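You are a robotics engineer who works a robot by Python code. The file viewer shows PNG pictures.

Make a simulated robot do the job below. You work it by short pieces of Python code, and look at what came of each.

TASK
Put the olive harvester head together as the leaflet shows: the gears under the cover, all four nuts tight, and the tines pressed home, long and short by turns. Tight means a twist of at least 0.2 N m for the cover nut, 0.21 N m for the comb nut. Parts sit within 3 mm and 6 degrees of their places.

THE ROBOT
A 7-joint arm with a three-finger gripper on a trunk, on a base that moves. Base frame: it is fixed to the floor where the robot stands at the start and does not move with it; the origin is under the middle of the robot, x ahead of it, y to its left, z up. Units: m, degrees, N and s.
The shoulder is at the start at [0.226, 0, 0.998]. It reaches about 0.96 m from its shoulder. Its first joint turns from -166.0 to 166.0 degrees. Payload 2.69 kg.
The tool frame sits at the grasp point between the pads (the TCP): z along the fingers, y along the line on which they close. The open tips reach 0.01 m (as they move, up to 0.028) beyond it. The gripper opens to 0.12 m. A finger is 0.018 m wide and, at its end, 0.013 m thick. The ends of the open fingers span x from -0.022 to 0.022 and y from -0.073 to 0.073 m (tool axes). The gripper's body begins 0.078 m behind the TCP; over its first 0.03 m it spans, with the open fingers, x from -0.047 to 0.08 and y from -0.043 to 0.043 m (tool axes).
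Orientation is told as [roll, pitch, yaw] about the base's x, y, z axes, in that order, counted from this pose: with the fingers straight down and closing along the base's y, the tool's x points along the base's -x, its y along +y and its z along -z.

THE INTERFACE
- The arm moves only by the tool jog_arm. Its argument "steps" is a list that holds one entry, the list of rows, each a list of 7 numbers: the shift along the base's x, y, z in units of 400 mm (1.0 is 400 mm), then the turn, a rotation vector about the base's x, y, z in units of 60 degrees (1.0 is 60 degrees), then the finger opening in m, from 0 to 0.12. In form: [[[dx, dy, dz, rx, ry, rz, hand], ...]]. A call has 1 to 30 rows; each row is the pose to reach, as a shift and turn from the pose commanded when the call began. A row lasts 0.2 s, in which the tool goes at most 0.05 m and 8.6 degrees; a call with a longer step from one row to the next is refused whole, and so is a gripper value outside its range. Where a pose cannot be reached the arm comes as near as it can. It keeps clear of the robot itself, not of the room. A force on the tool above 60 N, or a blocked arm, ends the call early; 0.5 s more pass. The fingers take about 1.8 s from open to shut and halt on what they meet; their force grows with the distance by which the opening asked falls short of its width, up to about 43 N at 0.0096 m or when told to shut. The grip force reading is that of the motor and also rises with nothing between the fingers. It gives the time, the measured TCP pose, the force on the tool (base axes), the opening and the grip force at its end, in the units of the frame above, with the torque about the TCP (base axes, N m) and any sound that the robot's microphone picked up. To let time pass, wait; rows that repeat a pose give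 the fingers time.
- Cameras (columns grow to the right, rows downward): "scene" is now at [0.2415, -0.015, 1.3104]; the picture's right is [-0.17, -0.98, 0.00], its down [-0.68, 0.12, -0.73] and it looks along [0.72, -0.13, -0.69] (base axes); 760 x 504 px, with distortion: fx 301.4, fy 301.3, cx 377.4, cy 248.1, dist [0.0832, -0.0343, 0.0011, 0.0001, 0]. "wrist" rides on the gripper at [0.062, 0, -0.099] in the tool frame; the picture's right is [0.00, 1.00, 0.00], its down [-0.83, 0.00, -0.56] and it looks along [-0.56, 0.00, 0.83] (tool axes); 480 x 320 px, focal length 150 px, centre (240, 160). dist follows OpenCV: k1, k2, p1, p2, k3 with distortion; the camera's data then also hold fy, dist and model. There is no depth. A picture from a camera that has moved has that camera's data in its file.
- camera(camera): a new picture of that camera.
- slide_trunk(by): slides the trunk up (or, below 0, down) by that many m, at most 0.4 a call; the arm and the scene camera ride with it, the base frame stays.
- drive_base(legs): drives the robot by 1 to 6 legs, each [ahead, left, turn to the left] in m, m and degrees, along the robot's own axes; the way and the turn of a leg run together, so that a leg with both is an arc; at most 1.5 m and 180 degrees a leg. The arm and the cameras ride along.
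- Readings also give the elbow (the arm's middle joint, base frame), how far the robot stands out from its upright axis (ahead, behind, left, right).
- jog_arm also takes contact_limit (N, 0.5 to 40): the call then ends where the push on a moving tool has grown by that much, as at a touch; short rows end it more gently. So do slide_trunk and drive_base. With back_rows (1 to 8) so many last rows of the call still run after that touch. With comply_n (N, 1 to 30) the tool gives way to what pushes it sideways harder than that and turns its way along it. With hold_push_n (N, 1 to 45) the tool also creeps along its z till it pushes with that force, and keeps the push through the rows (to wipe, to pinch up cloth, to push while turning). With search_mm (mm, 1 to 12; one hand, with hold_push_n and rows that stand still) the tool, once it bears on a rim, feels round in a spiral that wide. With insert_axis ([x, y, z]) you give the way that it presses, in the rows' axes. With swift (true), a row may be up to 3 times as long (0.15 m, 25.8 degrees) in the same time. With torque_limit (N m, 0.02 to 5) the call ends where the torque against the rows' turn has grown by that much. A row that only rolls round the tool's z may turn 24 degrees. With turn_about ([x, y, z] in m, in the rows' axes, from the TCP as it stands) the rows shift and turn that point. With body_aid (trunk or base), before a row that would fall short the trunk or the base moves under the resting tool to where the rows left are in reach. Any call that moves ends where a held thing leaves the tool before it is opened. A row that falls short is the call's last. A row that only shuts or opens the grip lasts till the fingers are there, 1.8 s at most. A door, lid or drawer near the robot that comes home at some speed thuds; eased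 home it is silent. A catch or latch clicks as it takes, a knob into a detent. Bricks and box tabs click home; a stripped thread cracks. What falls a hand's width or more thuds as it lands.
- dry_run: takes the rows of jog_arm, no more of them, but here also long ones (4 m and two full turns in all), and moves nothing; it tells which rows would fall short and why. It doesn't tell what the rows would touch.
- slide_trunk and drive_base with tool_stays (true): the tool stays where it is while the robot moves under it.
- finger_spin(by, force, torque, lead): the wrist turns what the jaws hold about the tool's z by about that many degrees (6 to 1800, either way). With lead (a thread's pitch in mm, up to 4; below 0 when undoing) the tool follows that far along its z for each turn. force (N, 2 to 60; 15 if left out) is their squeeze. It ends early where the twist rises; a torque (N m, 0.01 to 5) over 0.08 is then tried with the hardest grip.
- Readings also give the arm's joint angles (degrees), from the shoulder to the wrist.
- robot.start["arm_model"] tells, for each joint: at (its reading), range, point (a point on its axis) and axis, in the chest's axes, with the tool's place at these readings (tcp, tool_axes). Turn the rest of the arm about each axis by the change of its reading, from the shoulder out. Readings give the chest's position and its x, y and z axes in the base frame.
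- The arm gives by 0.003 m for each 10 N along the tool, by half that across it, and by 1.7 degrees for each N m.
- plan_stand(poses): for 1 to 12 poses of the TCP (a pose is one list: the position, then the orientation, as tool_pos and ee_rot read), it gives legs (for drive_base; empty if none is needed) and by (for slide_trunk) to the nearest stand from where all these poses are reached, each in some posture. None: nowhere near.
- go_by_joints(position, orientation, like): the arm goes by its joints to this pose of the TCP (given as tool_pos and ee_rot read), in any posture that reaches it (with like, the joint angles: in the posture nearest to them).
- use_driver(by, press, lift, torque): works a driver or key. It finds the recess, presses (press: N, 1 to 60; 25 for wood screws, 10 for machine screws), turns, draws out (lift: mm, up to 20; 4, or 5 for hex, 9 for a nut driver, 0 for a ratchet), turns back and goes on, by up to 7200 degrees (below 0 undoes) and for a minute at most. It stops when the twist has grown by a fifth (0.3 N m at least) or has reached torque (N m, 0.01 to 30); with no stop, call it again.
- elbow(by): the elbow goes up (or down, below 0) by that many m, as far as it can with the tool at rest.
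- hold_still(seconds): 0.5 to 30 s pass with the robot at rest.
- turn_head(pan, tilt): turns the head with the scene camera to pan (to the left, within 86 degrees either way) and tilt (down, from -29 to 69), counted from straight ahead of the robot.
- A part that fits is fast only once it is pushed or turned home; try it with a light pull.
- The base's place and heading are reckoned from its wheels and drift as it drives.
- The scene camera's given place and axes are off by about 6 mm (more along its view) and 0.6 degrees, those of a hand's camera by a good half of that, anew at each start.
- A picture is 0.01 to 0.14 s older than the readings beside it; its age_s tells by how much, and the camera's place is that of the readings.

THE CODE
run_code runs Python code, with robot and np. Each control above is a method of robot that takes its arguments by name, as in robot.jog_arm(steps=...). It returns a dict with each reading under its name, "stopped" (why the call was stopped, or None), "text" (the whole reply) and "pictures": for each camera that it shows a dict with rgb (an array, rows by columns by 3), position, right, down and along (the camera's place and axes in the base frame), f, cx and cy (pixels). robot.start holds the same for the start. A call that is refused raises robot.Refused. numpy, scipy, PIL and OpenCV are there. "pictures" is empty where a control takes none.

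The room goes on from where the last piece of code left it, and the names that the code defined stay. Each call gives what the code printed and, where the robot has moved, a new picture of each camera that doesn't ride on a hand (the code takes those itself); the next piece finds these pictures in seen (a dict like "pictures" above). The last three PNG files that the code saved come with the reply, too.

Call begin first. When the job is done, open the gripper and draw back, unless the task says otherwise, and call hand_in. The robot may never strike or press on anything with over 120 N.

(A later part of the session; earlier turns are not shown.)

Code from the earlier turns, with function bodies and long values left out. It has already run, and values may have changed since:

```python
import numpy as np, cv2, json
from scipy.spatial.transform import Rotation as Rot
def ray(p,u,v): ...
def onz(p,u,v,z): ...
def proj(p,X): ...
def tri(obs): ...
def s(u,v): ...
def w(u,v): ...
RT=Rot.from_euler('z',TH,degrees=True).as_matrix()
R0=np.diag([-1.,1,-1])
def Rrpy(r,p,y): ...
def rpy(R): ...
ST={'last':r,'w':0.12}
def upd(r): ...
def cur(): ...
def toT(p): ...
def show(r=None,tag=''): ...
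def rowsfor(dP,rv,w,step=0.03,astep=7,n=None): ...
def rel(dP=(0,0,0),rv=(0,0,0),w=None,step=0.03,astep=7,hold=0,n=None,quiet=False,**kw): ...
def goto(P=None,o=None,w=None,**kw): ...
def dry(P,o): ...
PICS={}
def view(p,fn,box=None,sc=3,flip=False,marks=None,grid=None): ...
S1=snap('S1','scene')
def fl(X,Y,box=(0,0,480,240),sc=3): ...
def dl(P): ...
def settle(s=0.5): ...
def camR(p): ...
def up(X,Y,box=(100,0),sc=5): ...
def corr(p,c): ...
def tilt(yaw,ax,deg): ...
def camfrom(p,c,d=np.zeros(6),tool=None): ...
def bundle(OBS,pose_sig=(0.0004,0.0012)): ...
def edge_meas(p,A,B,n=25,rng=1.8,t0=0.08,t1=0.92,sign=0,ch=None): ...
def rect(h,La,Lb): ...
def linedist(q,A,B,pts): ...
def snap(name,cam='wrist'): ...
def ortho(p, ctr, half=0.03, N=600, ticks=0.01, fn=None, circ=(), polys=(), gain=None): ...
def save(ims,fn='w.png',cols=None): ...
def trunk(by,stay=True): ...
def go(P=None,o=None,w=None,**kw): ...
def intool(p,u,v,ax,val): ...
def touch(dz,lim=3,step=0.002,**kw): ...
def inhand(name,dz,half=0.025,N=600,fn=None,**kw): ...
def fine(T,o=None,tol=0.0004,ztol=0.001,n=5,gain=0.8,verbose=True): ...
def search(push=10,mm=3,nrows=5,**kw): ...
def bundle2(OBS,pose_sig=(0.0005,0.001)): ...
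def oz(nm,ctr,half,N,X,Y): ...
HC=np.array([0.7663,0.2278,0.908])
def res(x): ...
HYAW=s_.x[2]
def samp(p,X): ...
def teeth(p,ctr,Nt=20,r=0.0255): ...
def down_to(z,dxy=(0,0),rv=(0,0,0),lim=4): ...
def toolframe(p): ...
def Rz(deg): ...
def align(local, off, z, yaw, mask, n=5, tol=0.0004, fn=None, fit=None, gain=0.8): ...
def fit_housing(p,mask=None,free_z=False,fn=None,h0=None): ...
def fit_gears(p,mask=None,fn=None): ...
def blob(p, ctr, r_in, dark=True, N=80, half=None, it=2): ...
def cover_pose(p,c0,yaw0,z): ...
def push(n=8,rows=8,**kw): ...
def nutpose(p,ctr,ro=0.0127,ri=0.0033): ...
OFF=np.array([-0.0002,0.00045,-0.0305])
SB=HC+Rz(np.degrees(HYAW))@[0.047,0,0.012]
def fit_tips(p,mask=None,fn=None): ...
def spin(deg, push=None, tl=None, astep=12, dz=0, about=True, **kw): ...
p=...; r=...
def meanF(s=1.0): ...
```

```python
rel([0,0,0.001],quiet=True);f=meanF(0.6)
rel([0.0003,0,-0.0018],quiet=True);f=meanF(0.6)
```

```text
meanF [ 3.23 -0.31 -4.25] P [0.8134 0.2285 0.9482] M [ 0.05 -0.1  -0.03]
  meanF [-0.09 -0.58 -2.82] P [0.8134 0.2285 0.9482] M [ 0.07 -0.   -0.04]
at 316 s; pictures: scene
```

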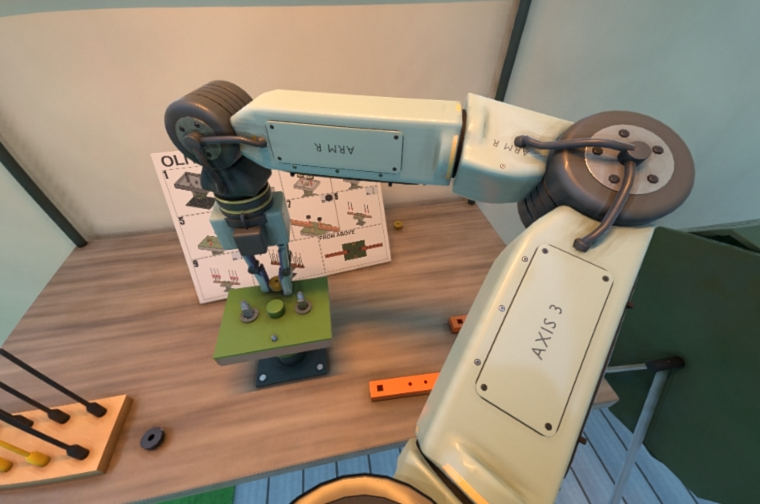

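```python
rel([0,0,-0.0008],quiet=True)
rel(w=0.032,hold=2)
r=spin(-120,astep=20,about=False)
p=snap('N6');print(nutpose(toolframe(p),[0,0,-0.0155],ro=0.012))
def fspin(**kw):
    r=upd(robot.finger_spin(**kw));show(r);ST['w']=r['width']
    print({k:v for k,v in r.items() if k not in ('stopped','text','t','tool_pos','ee_rot','contact_force','moment','width','grasp_force','elbow','trunk travel left (down, up)','robot x, y, heading','stands out','chest position','chest axes','head pan, tilt','pictures')});return r
r=fspin(by=360,force=15,torque=0.3,lead=1.0);print(r['text'])
p=snap('N7');print(nutpose(toolframe(p),[0,0,-0.0155],ro=0.012))
save([view(PICS[k],None,(200,100,290,180),8,grid=10) for k in ('N6','N7')])
```

```text
t 318.1 P [0.8137 0.2285 0.9482] rpy [   0.    -0.2 -179.8] F [-0.1 -0.2  0.2] M [-0.03  0.01  0.  ] w 0.0313 g 0.1 stop: None
 t 319.8 P [0.8139 0.2288 0.948 ] rpy [  0.1   0.3 -59.9] F [-0.5 -0.2 -0.3] M [0.01 0.   0.03] w 0.0313 g 0.0 stop: None
(array([ 0.0008, -0.0007, -0.0155]), array([ 0.0004, -0.0012, -0.0155]))
 t 337.7 P [0.8148 0.2271 0.9464] rpy [ -0.3   0.2 120.1] F [ 0.6  1.  -0.7] M [-0.   -0.04 -0.02] w 0.034 g 0.0 stop: None
{'mean force': [-0.03, -0.35, 0.19], 'joint angles': [55.0, 124.4, -78.3, 119.6, -54.9, 82.3, 125.9], 'fingers rolled': 360.0, 'strokes': 3}
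t: 337.7
tool_pos: [0.8393, -0.1049, 0.9464]
ee_rot: [-0.3, 0.2, 97.4]
contact_force: [0.9, 0.7, -0.7]
mean force: [-0.03, -0.35, 0.19]
moment: [-0.02, -0.04, -0.02]
width: 0.034
grasp_force: 0.0
joint angles: [55.0, 124.4, -78.3, 119.6, -54.9, 82.3, 125.9]
elbow: [0.5575, -0.3277, 1.2072]
trunk travel left (down, up): [-0.577, 0.036]
robot x, y, heading: [0.2545, 0.0397, -22.8]
stands out: [0.651, 0.306, 0.306, 0.306]
chest position: [0.3676, -0.0099, 0.9992]
chest axes: [[0.9231, -0.3847, 0.0], [0.3847, 0.9231, 0.0], [0.0, 0.0, 1.0]]
head pan, tilt: [-10.0, 43.4]
fingers rolled: 360.0
strokes: 3
(array([-0.0002,  0.0009, -0.0155]), array([-0.0002,  0.0009, -0.0155]))
at 338 s; pictures: scene, w.png
```

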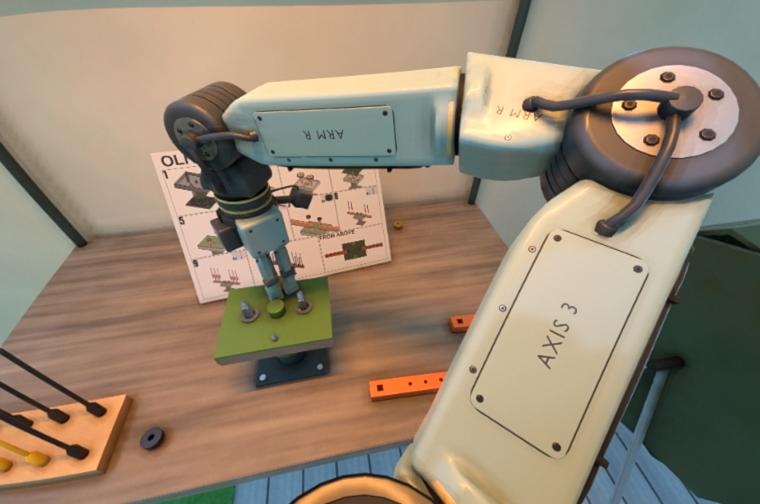

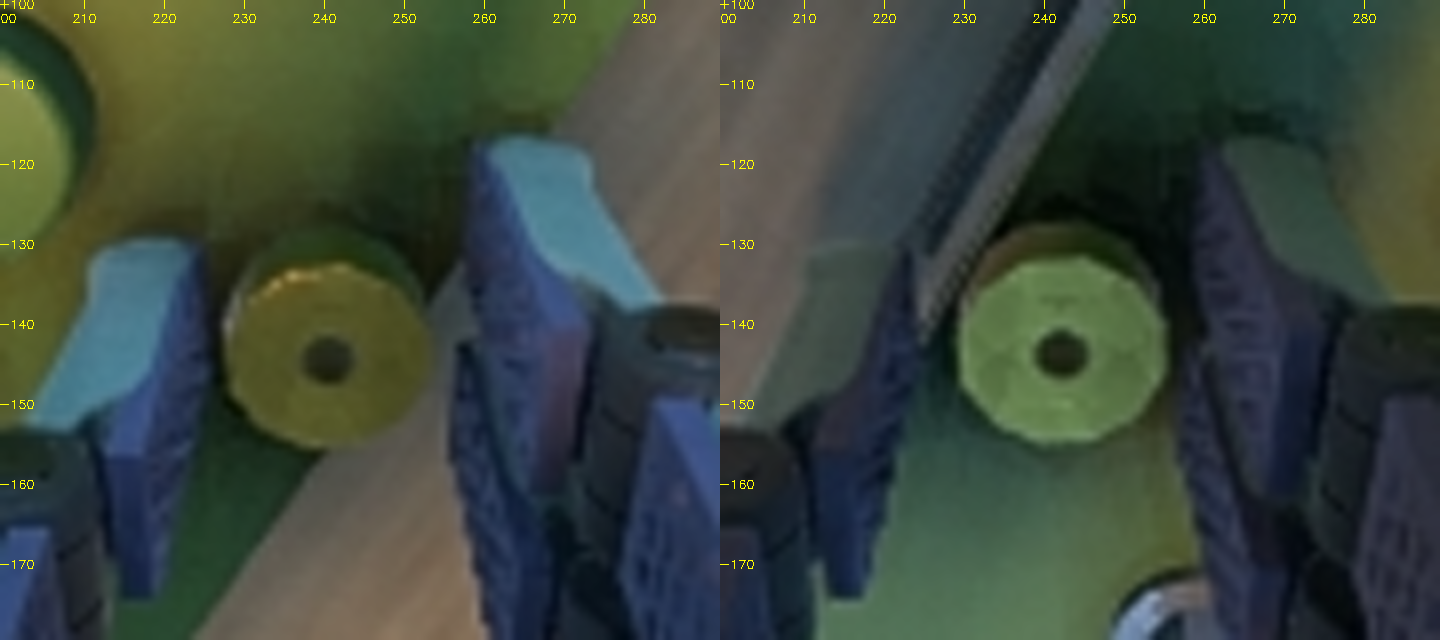

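```python
def yawnow(lo):
    y=rpy(cur()[1])[2]
    while y<lo:y+=360
    while y>=lo+360:y-=360
    return y
def stroke(y0,deg,wo,wg,dz,ro,tl=0.12,pushn=2.5,lo=-285,ri=0.0033,verbose=True):
    # open, turn back to yaw y0, centre on the nut, grip, turn clockwise
    if abs(ST['w']-wo)>0.003:rel(w=wo,hold=1,quiet=True)
    y=yawnow(lo);d=y0-y
    if abs(d)>0.5:
        n=int(np.ceil(abs(d)/22));rows=[[0,0,0,0,0,d*i/n/60,ST['w']] for i in range(1,n+1)];upd(robot.jog_arm(steps=[rows]))
    p=snap('S');c1,c2=nutpose(toolframe(p),[0,0,-dz],ro=ro,ri=ri)
    e=(c1-OFF)*[1,1,0];P,R=cur()
    rv=np.degrees(Rot.from_matrix(Rrpy(0,0,rpy(R)[2])@R.T).as_rotvec())
    if np.abs(e).max()>0.0005 or np.abs(rv).max()>0.4:rel(Rz(y0)@e*0.7,rv*0.7,quiet=True)
    rel(w=wg,hold=1,quiet=True);r=ST['last']
    if verbose:print('  e',np.round(e*1000,1),'w',r['width'],'F',r['contact_force'])
    return spin(deg,push=pushn,tl=tl,astep=12)
for i in range(3):
    r=stroke(0,180,0.032,0.017,0.0155,0.012)
    if r['stopped']:break
p=snap('N8');view(p,'w.png',(200,100,290,180),8,grid=10);
```

```text
e [-0.1 -1.6  0. ] w 0.0223 F [-0.3, -1.5, -0.7]
 t 345.5 P [0.8123 0.2292 0.946 ] rpy [ -0.2   0.2 179.7] F [1.2 0.5 2.5] M [0.01 0.05 0.04] w 0.0223 g 18.8 stop: None
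  e [ 0.5 -1.   0. ] w 0.0223 F [-1.6, 1.1, 0.0]
 t 353.6 P [0.8133 0.2288 0.9448] rpy [ -0.1   0.1 179.7] F [0.5 0.3 0.1] M [-0.    0.01  0.  ] w 0.0223 g 21.8 stop: None
  e [ 0.5 -0.4  0. ] w 0.0226 F [0.0, -1.8, -1.1]
 t 361.3 P [0.813  0.228  0.9427] rpy [ -0.2   0.1 179.9] F [1.1 0.9 4.4] M [0.01 0.04 0.04] w 0.0226 g 19.8 stop: None
at 361 s; pictures: scene, w.png
```

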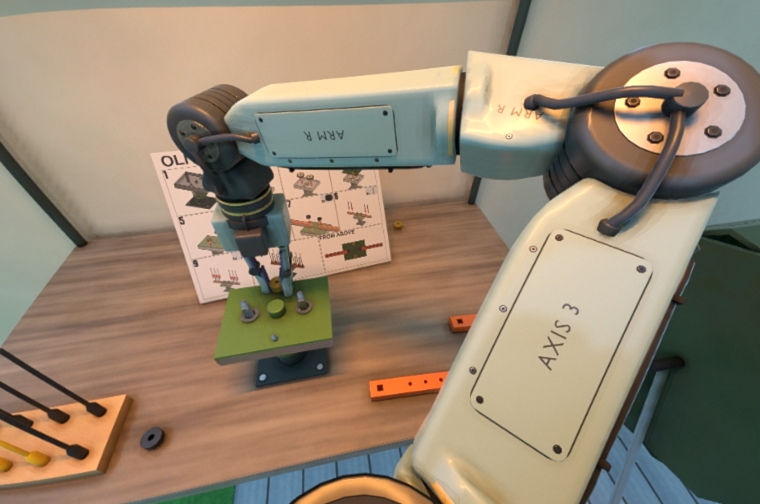

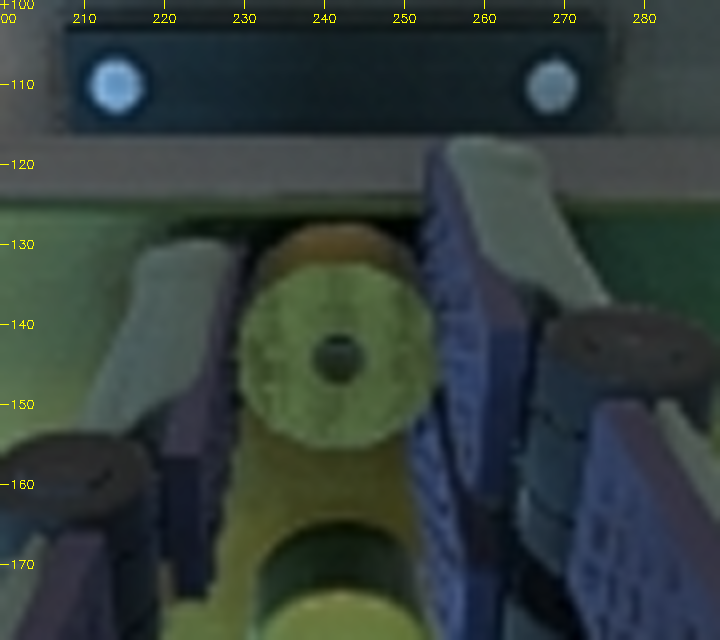

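```python
def stroke(y0,deg,wo,wg,dz,ro,z,tl=0.12,lead=0.001,lo=-285,ri=0.0033,astep=12):
    if abs(ST['w']-wo)>0.003:rel(w=wo,hold=1,quiet=True)
    y=yawnow(lo);d=y0-y;dzz=z-cur()[0][2];dzz=dzz*0.8 if abs(dzz)>0.0007 else 0
    n=max(1,int(np.ceil(abs(d)/22)));rows=[[0,0,dzz*i/n/0.4,0,0,d*i/n/60,ST['w']] for i in range(1,n+1)]
    if abs(d)>0.5 or dzz:
        if dzz:upd(robot.jog_arm(steps=[[[0,0,dzz/0.4,0,0,0,ST['w']]]]))
        if abs(d)>0.5:upd(robot.jog_arm(steps=[[[0,0,0]+q[3:] for q in rows]]))
    p=snap('S');c1,c2=nutpose(toolframe(p),[0,0,-dz],ro=ro,ri=ri)
    e=(c1-OFF)*[1,1,0];P,R=cur()
    rv=np.degrees(Rot.from_matrix(Rrpy(0,0,rpy(R)[2])@R.T).as_rotvec())
    if np.abs(e).max()>0.0005 or np.abs(rv).max()>0.4:rel(Rz(y0)@e*0.6,rv*0.7,quiet=True)
    rel(w=wg,hold=1,quiet=True);r=ST['last']
    p=snap('S2');c1,c2=nutpose(toolframe(p),[0,0,-dz],ro=ro,ri=ri)
    print('  e',np.round(e*1000,1),'gripped x',round(c1[0]*1000,2),'z',r['tool_pos'][2],'w',r['width'],'F',r['contact_force'])
    return spin(deg,tl=tl,astep=astep,dz=-lead*deg/360)
for i in range(4):
    r=stroke(0,180,0.032,0.017,0.0155,0.012,0.9445)
    if r['stopped']:break
p=snap('N8');view(p,'w.png',(200,100,290,180),8,grid=10);
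```

```text
e [-0.5 -0.8  0. ] gripped x -0.25 z 0.9442 w 0.0226 F [-1.0, -3.3, -0.5]
 t 370.1 P [0.8139 0.2287 0.9441] rpy [ -0.1  -0.1 180. ] F [ 0.1  0.3 -0.2] M [ 0.04 -0.01  0.  ] w 0.0226 g 18.1 stop: None
  e [ 1.4 -0.5  0. ] gripped x 1.05 z 0.9438 w 0.0231 F [-1.0, -1.1, -0.1]
 t 378.7 P [0.8129 0.2286 0.9433] rpy [   0.     0.1 -171.3] F [-1.3  0.3 -0.9] M [-0.02 -0.03 -0.09] w 0.0226 g 21.1 stop: stopped in row 15: the torque grew by the amount asked; the commanded pose is now the measured one
at 379 s; pictures: scene, w.png
```

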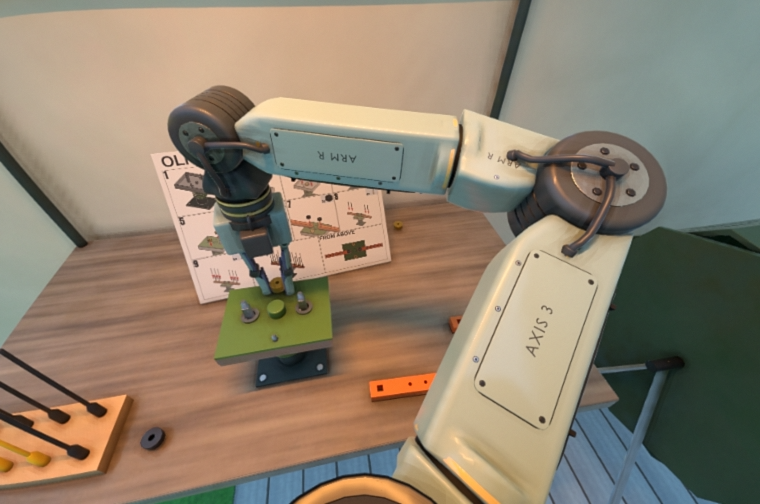

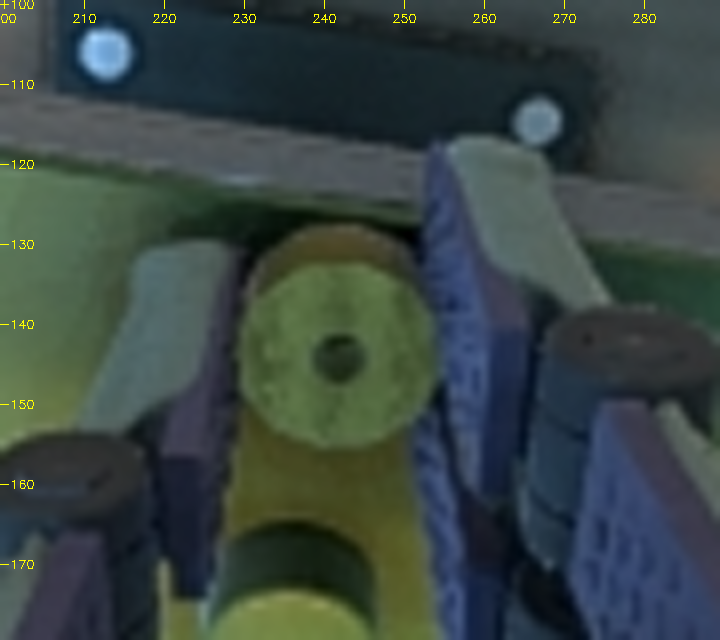

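```python
def Mz(n=3):
    v=[ST['last']['moment'][2]]
    for i in range(n-1):v.append(settle()['moment'][2])
    return float(np.mean(v))
def tighten(target=0.30,step=2.0,maxdeg=40):
    tot=0;log=[]
    while tot<maxdeg:
        P,R=cur()
        r=upd(robot.jog_arm(steps=[[[0,0,0,0,0,-step/60,ST['w']]]*2],turn_about=[float(x) for x in RT@(R@R0.T@OFF)]));tot+=step
        m=Mz(2 if r['moment'][2]<0.2 else 4);log.append((tot,round(m,3),round(rpy(cur()[1])[2],1)))
        extra=[l for l in r['text'].split('\n') if 'sound' in l or 'hear' in l or 'crack' in l]
        if extra:print(extra)
        if m>=target or r['stopped']:break
    print(log);show();return m
rel(w=0.010,hold=2)
tighten(0.29,2.0,24)
```

```text
t 379.6 P [0.8129 0.2286 0.9432] rpy [   0.     0.1 -170.8] F [-0.2  0.1  0.4] M [ 0.01 -0.02  0.  ] w 0.0226 g 41.5 stop: None
[(2.0, 0.095, np.float64(-172.8)), (4.0, 0.09, np.float64(-174.6)), (6.0, 0.09, np.float64(-176.5)), (8.0, 0.09, np.float64(-178.6)), (10.0, 0.095, np.float64(179.6)), (12.0, 0.15, np.float64(177.3)), (14.0, 0.09, np.float64(175.4)), (16.0, 0.075, np.float64(173.5)), (18.0, 0.13, np.float64(171.3)), (20.0, 0.09, np.float64(169.5)), (22.0, 0.125, np.float64(167.4)), (24.0, 0.13, np.float64(165.5))]
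 t 392.9 P [0.8131 0.2286 0.9432] rpy [  0.    0.2 165.5] F [-0.1 -0.  -0.8] M [ 0.05 -0.04  0.09] w 0.0226 g 41.5 stop: None
at 393 s; pictures: scene
```

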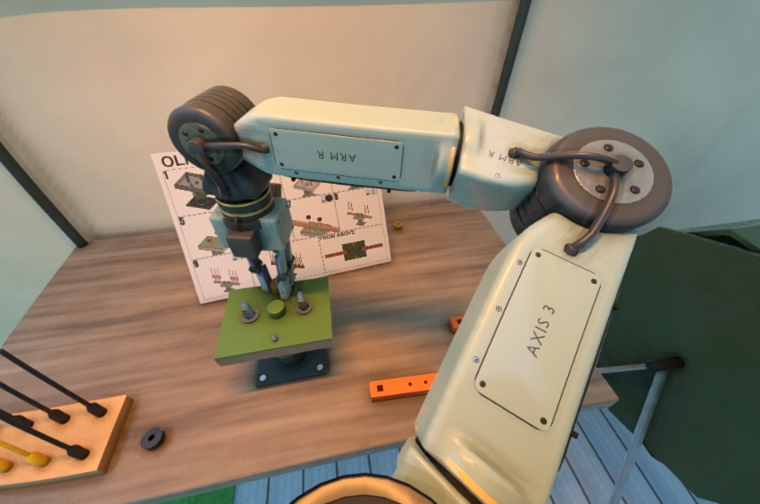

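```python
def regrip(y0,wo,wg,dz,ro,z,lo=-285,ri=0.0033):
    if abs(ST['w']-wo)>0.003:rel(w=wo,hold=1,quiet=True)
    y=yawnow(lo);d=y0-y;dzz=z-cur()[0][2];dzz=dzz*0.8 if abs(dzz)>0.0007 else 0
    n=max(1,int(np.ceil(abs(d)/22)))
    if dzz:upd(robot.jog_arm(steps=[[[0,0,dzz/0.4,0,0,0,ST['w']]]]))
    if abs(d)>0.5:upd(robot.jog_arm(steps=[[[0,0,0,0,0,d*i/n/60,ST['w']] for i in range(1,n+1)]]))
    p=snap('S');c1,c2=nutpose(toolframe(p),[0,0,-dz],ro=ro,ri=ri)
    e=(c1-OFF)*[1,1,0];P,R=cur()
    rv=np.degrees(Rot.from_matrix(Rrpy(0,0,rpy(R)[2])@R.T).as_rotvec())
    if np.abs(e).max()>0.0005 or np.abs(rv).max()>0.4:rel(Rz(y0)@e*0.6,rv*0.7,quiet=True)
    rel(w=wg,hold=1,quiet=True);r=ST['last']
    p=snap('S2');c1,c2=nutpose(toolframe(p),[0,0,-dz],ro=ro,ri=ri)
    print('  e',np.round(e*1000,1),'gripped x',round(c1[0]*1000,2),'z',r['tool_pos'][2],'w',r['width'],'F',r['contact_force'],'M',r['moment'])
def tighten(target=0.30,step=2.0,maxdeg=40):
    tot=0;log=[]
    while tot<maxdeg:
        P,R=cur()
        r=upd(robot.jog_arm(steps=[[[0,0,0,0,0,-step/60,ST['w']]]*2],turn_about=[float(x) for x in RT@(R@R0.T@OFF)]));tot+=step
        m=Mz(2 if r['moment'][2]<0.2 else 5);log.append((tot,round(m,3)))
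        extra=[l for l in r['text'].split('\n') if 'sound' in l or 'hear' in l or 'crack' in l]
        if extra:print(extra)
        if m>=target or r['stopped'] or extra:break
    print(log);show();return m
regrip(-14.5,0.032,0.010,0.0155,0.012,0.944)
tighten(0.28,5.0,100)
p=snap('N9');save([view(PICS[k],None,(200,100,290,180),8,grid=10) for k in ('S2','N9')])
```

```text
e [-0.6 -1.   0. ] gripped x -1.38 z 0.9451 w 0.0224 F [-1.8, -3.2, -0.6] M [-0.02, 0.05, -0.03]
[(5.0, 0.14), (10.0, 0.102), (15.0, 0.104), (20.0, 0.14), (25.0, 0.098), (30.0, 0.12), (35.0, 0.11), (40.0, 0.122), (45.0, 0.122), (50.0, 0.136), (55.0, 0.128), (60.0, 0.13), (65.0, 0.136), (70.0, 0.134), (75.0, 0.122), (80.0, 0.13), (85.0, 0.126), (90.0, 0.11), (95.0, 0.14), (100.0, 0.158)]
 t 447.9 P [0.8149 0.2283 0.944 ] rpy [   0.     0.  -114.1] F [-0.1 -0.  -1. ] M [-0.01 -0.01  0.1 ] w 0.0224 g 42.8 stop: None
at 448 s; pictures: scene, w.png
```

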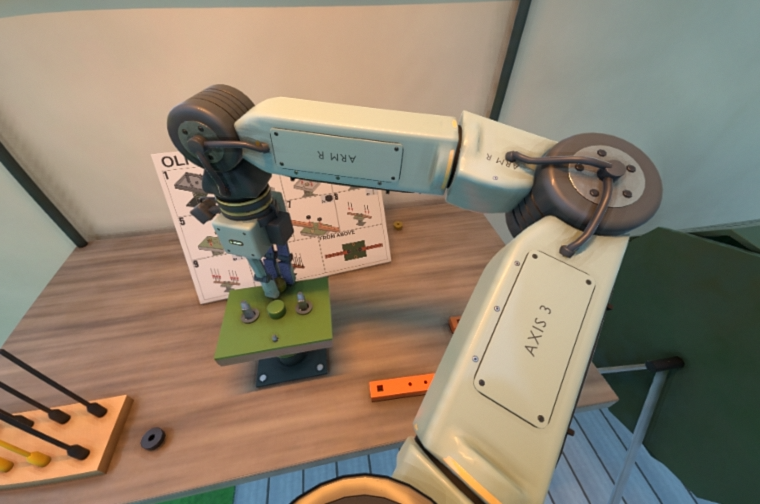

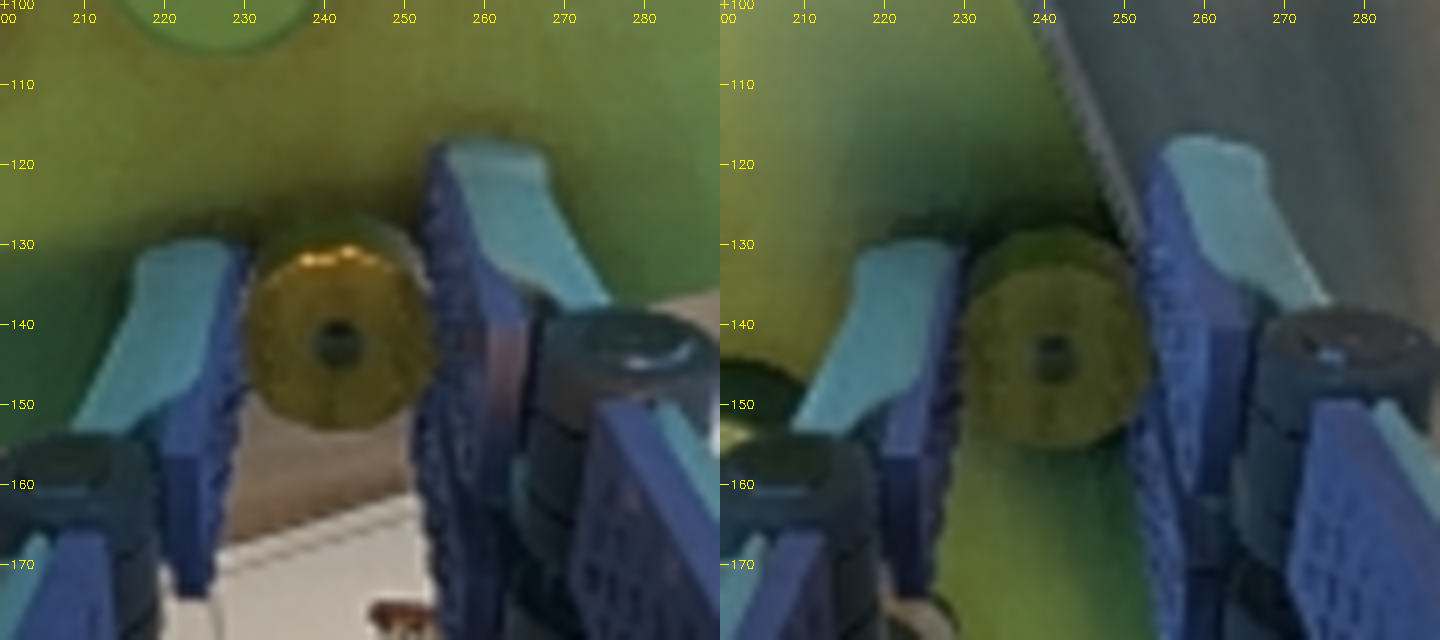

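```python
log=[]
for i in range(10):
    P,R=cur()
    r=upd(robot.jog_arm(steps=[[[0,0,0,0,0,-3/60,ST['w']]]],turn_about=[float(x) for x in RT@(R@R0.T@OFF)]))
    m=[r['moment'][2]]+[settle()['moment'][2] for k in range(3)]
    log.append((3*(i+1),r['width'],r['grasp_force'],m,r['contact_force']));print(log[-1])
    if i%2==0:snap(f'Q{i//2}')
    if np.mean(m)>0.28:break
print(r['text'])
save([ortho(toolframe(PICS[f'Q{k}']),[0,0,-0.0155],half=0.016,N=450,gain=0.6) for k in range(5) if f'Q{k}' in PICS],cols=3)
```

```text
(3, 0.0224, 42.6, [0.32, 0.15, 0.1, 0.1], [1.2, -0.7, 0.6])
(6, 0.0224, 43.2, [0.35, 0.24, 0.11, 0.11], [4.3, -1.0, 0.7])
(9, 0.0224, 42.6, [0.35, 0.16, 0.13, 0.09], [5.6, 1.3, -0.5])
(12, 0.0224, 42.5, [0.33, 0.2, 0.11, 0.07], [4.3, -0.9, 0.4])
(15, 0.0224, 42.9, [0.4, 0.17, 0.15, 0.11], [3.7, -1.4, 0.9])
(18, 0.0224, 42.8, [0.4, 0.2, 0.09, 0.12], [4.3, -1.2, 0.5])
(21, 0.0224, 42.6, [0.32, 0.15, 0.11, 0.08], [2.4, -2.4, 0.2])
(24, 0.0224, 42.6, [0.36, 0.19, 0.15, 0.1], [3.5, -1.8, 0.3])
(27, 0.0224, 42.8, [0.4, 0.19, 0.16, 0.14], [6.2, -3.4, 1.1])
(30, 0.0224, 42.8, [0.38, 0.2, 0.09, 0.11], [2.4, -2.4, 0.2])
t: 466.8
tool_pos: [0.8401, -0.1044, 0.944]
ee_rot: [0.1, 0.3, -166.2]
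contact_force: [2.4, -2.4, 0.2]
moment: [-0.13, -0.09, 0.38]
width: 0.0224
grasp_force: 42.8
joint angles: [51.2, 110.9, -72.2, 119.8, -63.4, 93.8, 36.4]
elbow: [0.5829, -0.357, 1.1381]
joints allow a turn about the tool's z of: [140.0, -210.0]
trunk travel left (down, up): [-0.578, 0.035]
robot x, y, heading: [0.2545, 0.0397, -22.8]
stands out: [0.674, 0.306, 0.306, 0.306]
chest position: [0.368, -0.0095, 1.0014]
chest axes: [[0.9231, -0.3846, -0.0003], [0.3846, 0.9231, 0.0], [0.0003, -0.0002, 1.0]]
head pan, tilt: [-10.0, 43.4]
at 468 s; pictures: scene, w.png
```

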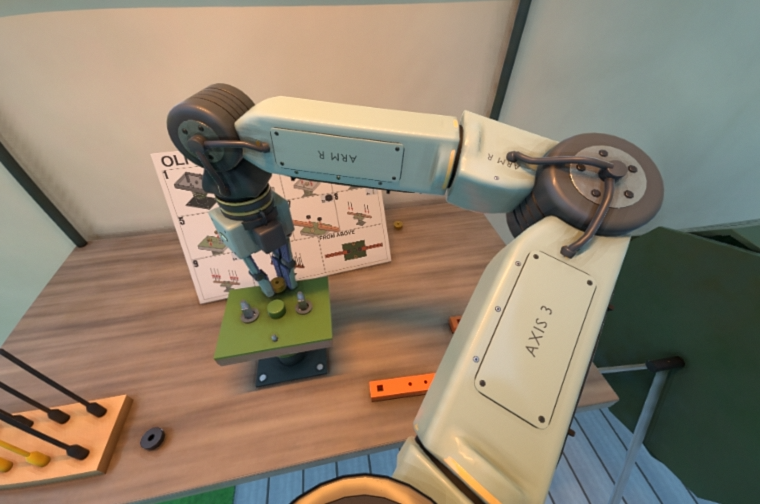

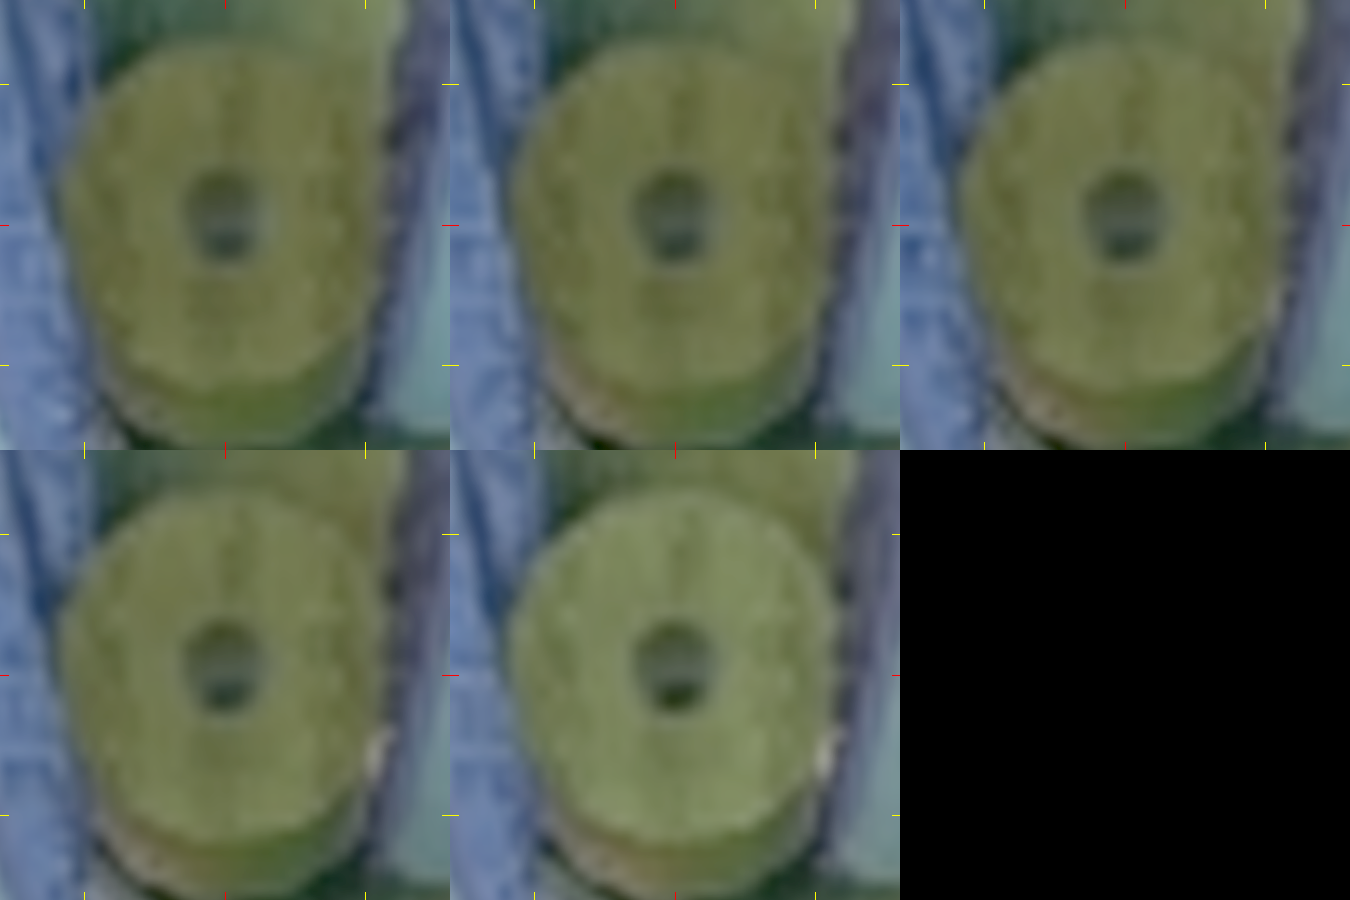

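```python
rel(w=0.032,hold=1,quiet=True)
r=spin(-120,astep=20,about=False)
r=fspin(by=30,force=15,torque=0.25,lead=1.0);print(r['text'])
```

```text
t 470.9 P [0.8141 0.2288 0.944 ] rpy [  0.    0.1 -24.2] F [-0.6  0.3  0.1] M [0.03 0.02 0.01] w 0.0322 g 0.0 stop: None
 t 480.4 P [0.8146 0.2262 0.945 ] rpy [ -0.1   0.1 -27.2] F [0.4 0.5 0.5] M [-0.02  0.04 -0.02] w 0.034 g 0.1 stop: the twist at the wrist rose to the torque asked for
{'mean force': [0.0, 0.12, -0.1], 'joint angles': [49.5, 105.9, -69.9, 119.7, -65.9, 98.8, -77.8], 'fingers rolled': 1.0, 'strokes': 2}
t: 480.4
tool_pos: [0.8388, -0.1057, 0.945]
ee_rot: [-0.1, 0.1, -49.9]
contact_force: [0.6, 0.3, 0.5]
mean force: [0.0, 0.12, -0.1]
moment: [0.0, 0.04, -0.02]
width: 0.034
grasp_force: 0.1
joint angles: [49.5, 105.9, -69.9, 119.7, -65.9, 98.8, -77.8]
elbow: [0.5975, -0.366, 1.1114]
trunk travel left (down, up): [-0.578, 0.035]
robot x, y, heading: [0.2545, 0.0397, -22.8]
stands out: [0.646, 0.306, 0.306, 0.306]
chest position: [0.3678, -0.0094, 1.002]
chest axes: [[0.9231, -0.3847, 0.0], [0.3847, 0.9231, 0.0], [0.0, 0.0, 1.0]]
head pan, tilt: [-10.0, 43.4]
fingers rolled: 1.0
strokes: 2
stopped: the twist at the wrist rose to the torque asked for
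at 480 s; pictures: scene
```

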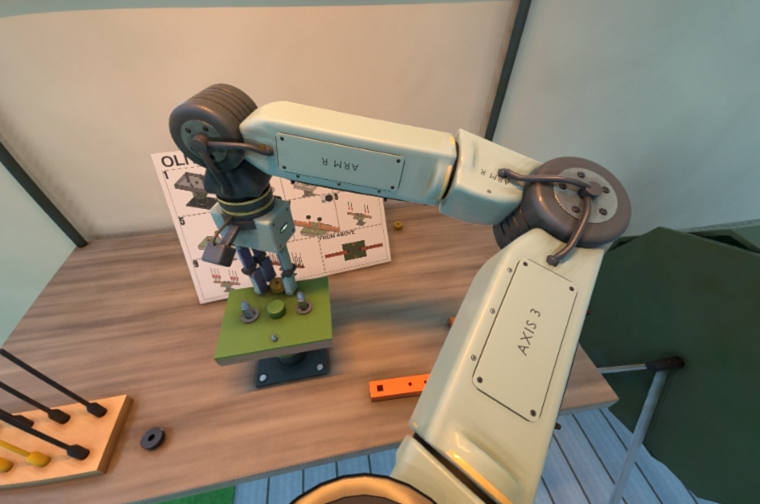

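```python
rel([0,0,0.06],step=0.015,quiet=True)
go([0.85,-0.05,1.0],[0,0,-90],w=0.05,quiet=True)
go([0.97,-0.14,0.92],[0,0,-160],quiet=True)
go([1.0,-0.14,0.90],[0,0,-270+30]);settle();print(ST['last']['joint angles'])
p=snap('F1');view(p,'w0.png',(0,0,480,240),3,grid=20)
go([1.05,-0.13,0.90],[0,0,-270]);settle();print(ST['last']['joint angles'])
p=snap('F2');view(p,'w1.png',(0,0,480,240),3,grid=20);
```

```text
t 489.3 P [ 1.0008 -0.1398  0.8995] rpy [  0.    0.  119.8] F [0.7 0.7 0.2] M [0.   0.   0.03] w 0.0497 g 0.1 stop: None
[61.1, 108.7, -95.7, 68.5, -70.7, 91.7, 66.9]
 t 491.2 P [ 1.0498 -0.1304  0.9006] rpy [ 0.2  0.  89.9] F [-0.2  0.4 -0.5] M [0.02 0.01 0.03] w 0.0497 g 0.2 stop: None
[50.4, 107.9, -100.0, 53.3, -69.8, 92.9, 92.0]
at 492 s; pictures: scene, w0.png, w1.png
```

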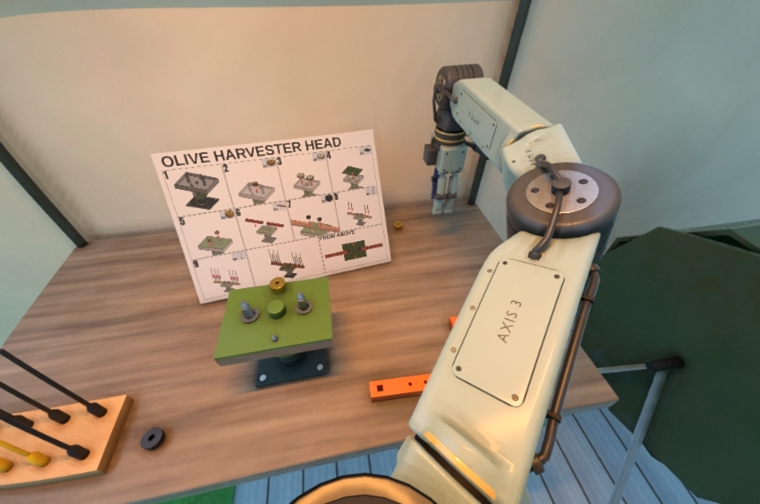

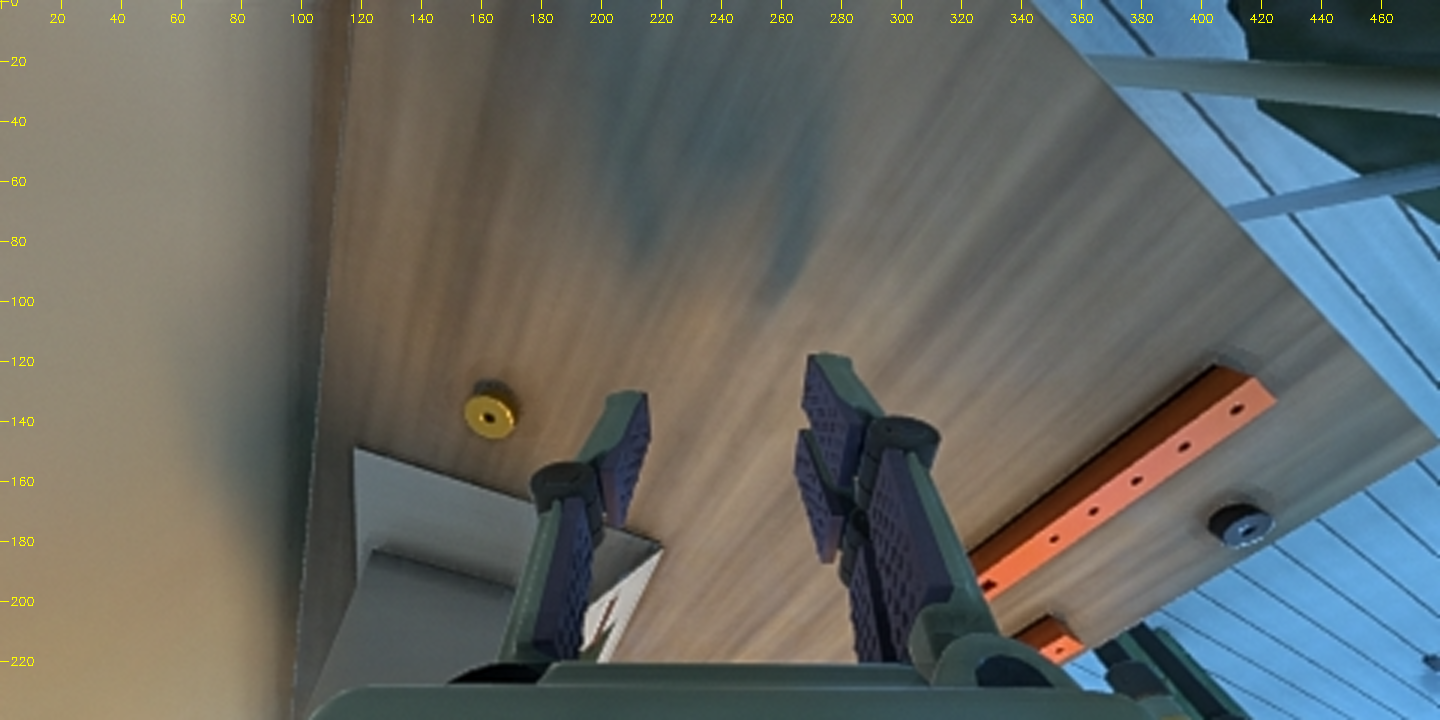

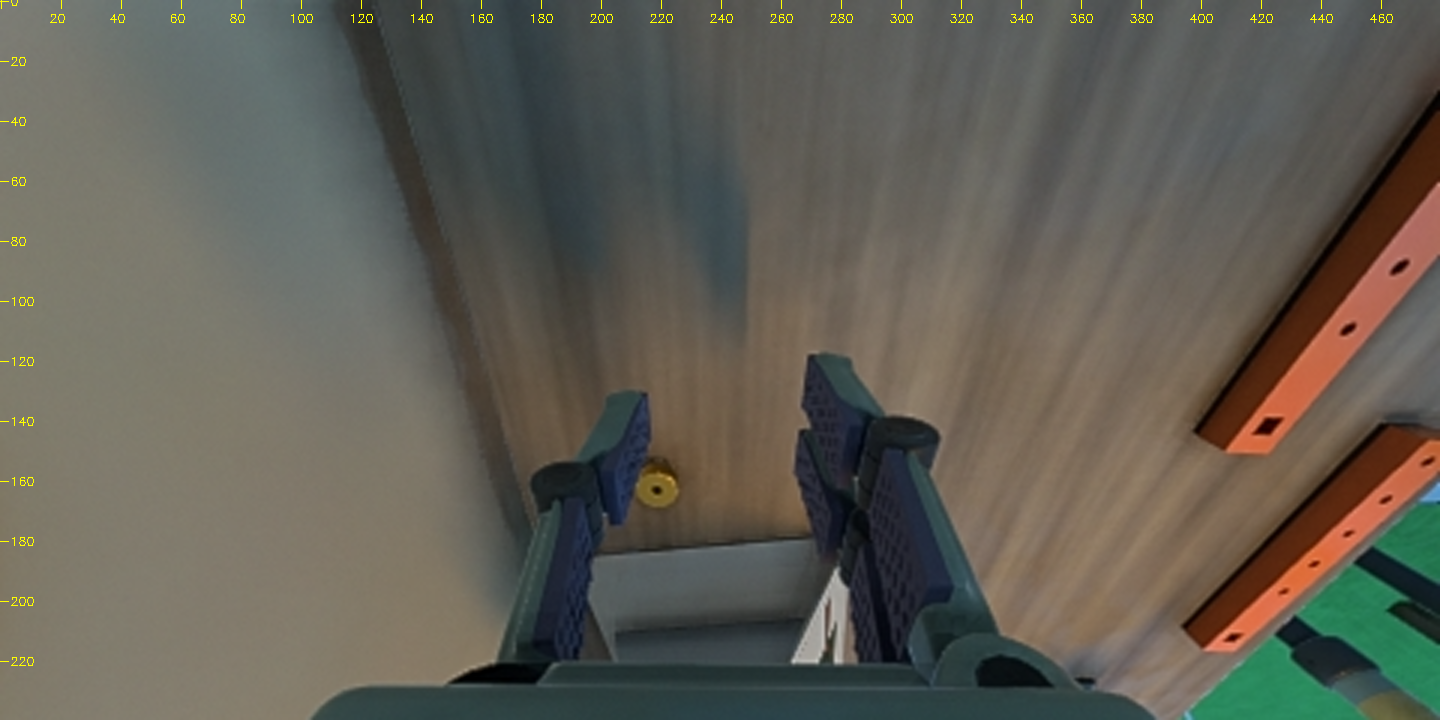

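```python
F1,F2=PICS['F1'],PICS['F2'];u3=lambda X,Y:(X/3-.5,Y/3-.5)
print('nut',tri([(F1,*u3(489,418)),(F2,*u3(657,490)),(PICS['G1'],*u3(1358,310))]))
print('foot',onz(F1,*u3(354,447),0.783),onz(F1,*u3(663,547),0.783),'table back',onz(F2,*u3(440,210),0.78),onz(F1,*u3(330,230),0.78))
print('TR',tri([(PICS['L1'],*fl(1037,237)),(PICS['L3'],*fl(1092,30,(60,0,420,220),4))]))
print('BR',tri([(PICS['L1'],*fl(1167,662)),(PICS['L4'],*fl(1160,695,(60,40,420,220),4)),(PICS['G1'],*u3(1079,170))]))
# right edge of the leaflet as seen in L3, on the leaflet's plane
A_=tri([(PICS['L1'],*fl(1167,662)),(PICS['L4'],*fl(1160,695,(60,40,420,220),4)),(PICS['G1'],*u3(1079,170))])[0]
print('TL',tri([(PICS['L1'],*fl(542,241)),(S1,150,152)]))
```

```text
nut (array([ 1.0882, -0.0436,  0.795 ]), [0.2, 0.2, 0.0])
foot [1.1544 0.0237 0.783 ] [0.9638 0.0027 0.783 ] table back [ 1.1759 -0.1848  0.78  ] [ 1.178  -0.0913  0.78  ]
TR (array([1.1102, 0.0184, 1.0448]), [0.4, 0.4])
BR (array([0.9621, 0.0011, 0.7871]), [0.4, 0.1, 0.5])
TL (array([1.0504, 0.4303, 1.0488]), [0.8, 0.8])
at 492 s; pictures: none, as the robot has not moved
```

```python
Rt=tilt(-270,[1,0,0],12)
go([1.088,-0.10,0.87],Rt,w=0.042)
go([1.088,-0.055,0.84],Rt,contact_limit=4,step=0.005);settle();print(ST['last']['joint angles'])
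p=snap('F3');c1,c2=nutpose(p,[1.0882,-0.0436,0.795],ro=0.012);print(c1,c2,cur()[0])
view(p,'w0.png',(120,60,360,230),5,grid=20)
s=snap('Sx','scene');view(s,'w1.png',(330,60,530,260),5);
```

```text
t 492.7 P [ 1.0867 -0.0996  0.8698] rpy [ -0.1 -11.9  90.1] F [-0.3  0.9  0.1] M [-0.06 -0.01  0.01] w 0.042 g 0.0 stop: None
 t 495.3 P [ 1.0892 -0.0546  0.8389] rpy [ -0.2 -11.8  90. ] F [0.1 0.4 0.1] M [-0.02 -0.02  0.  ] w 0.042 g 0.0 stop: None
[43.0, 99.6, -98.1, 45.9, -65.7, 90.3, 92.5]
[ 1.0881 -0.0434  0.795 ] [ 1.088  -0.0436  0.795 ] [ 1.0892 -0.0548  0.8392]
at 496 s; pictures: scene, w0.png, w1.png
```

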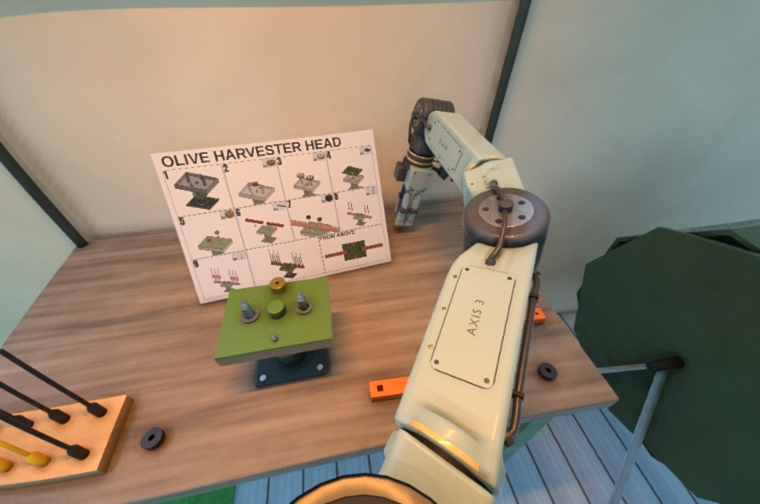

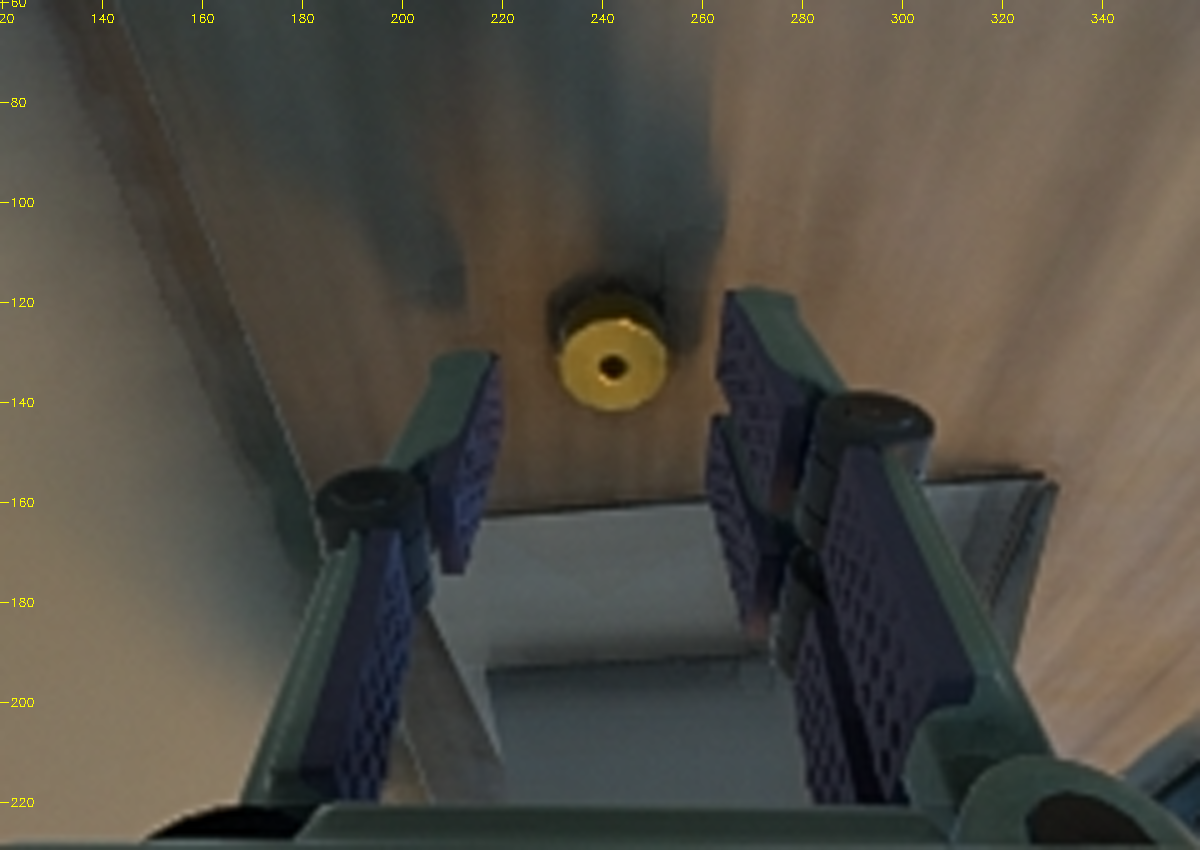

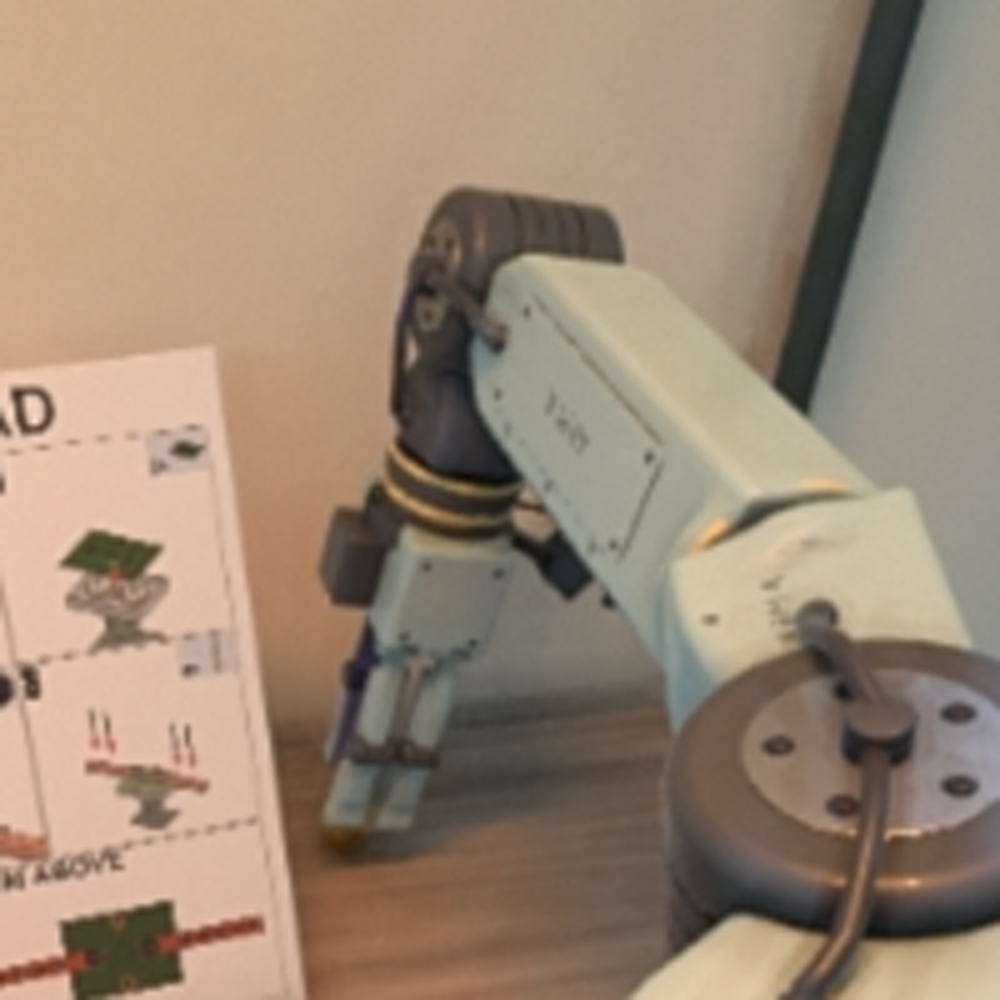

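```python
P,R=cur()
rel([1.0881-P[0],-0.0483-P[1],0.8143-P[2]],step=0.004,contact_limit=3)
p=snap('F4');print(nutpose(p,[1.0882,-0.0436,0.795],ro=0.012))
rel(w=0.0195,hold=3)
rel([0,0,0.01],step=0.004)
p=snap('F5');save([view(PICS[k],None,(200,100,290,180),8,grid=10) for k in ('F4','F5')])
```

```text
t 497.5 P [ 1.0889 -0.048   0.8169] rpy [ -0.2 -11.8  90. ] F [-0.5 -0.3  0. ] M [-0.02  0.   -0.02] w 0.042 g 0.2 stop: None
(array([ 1.0886, -0.0418,  0.795 ]), array([ 1.0883, -0.0423,  0.795 ]))
 t 498.9 P [ 1.0888 -0.0481  0.8167] rpy [ -0.2 -11.6  90.1] F [ 0.2 -0.   1. ] M [-0.02  0.01  0.  ] w 0.0226 g 11.6 stop: None
 t 499.9 P [ 1.088  -0.0467  0.8247] rpy [ -0.2 -11.6  90.1] F [-0.2 -0.3 -0.2] M [0.01 0.04 0.01] w 0.0226 g 12.1 stop: None
at 500 s; pictures: scene, w.png
```

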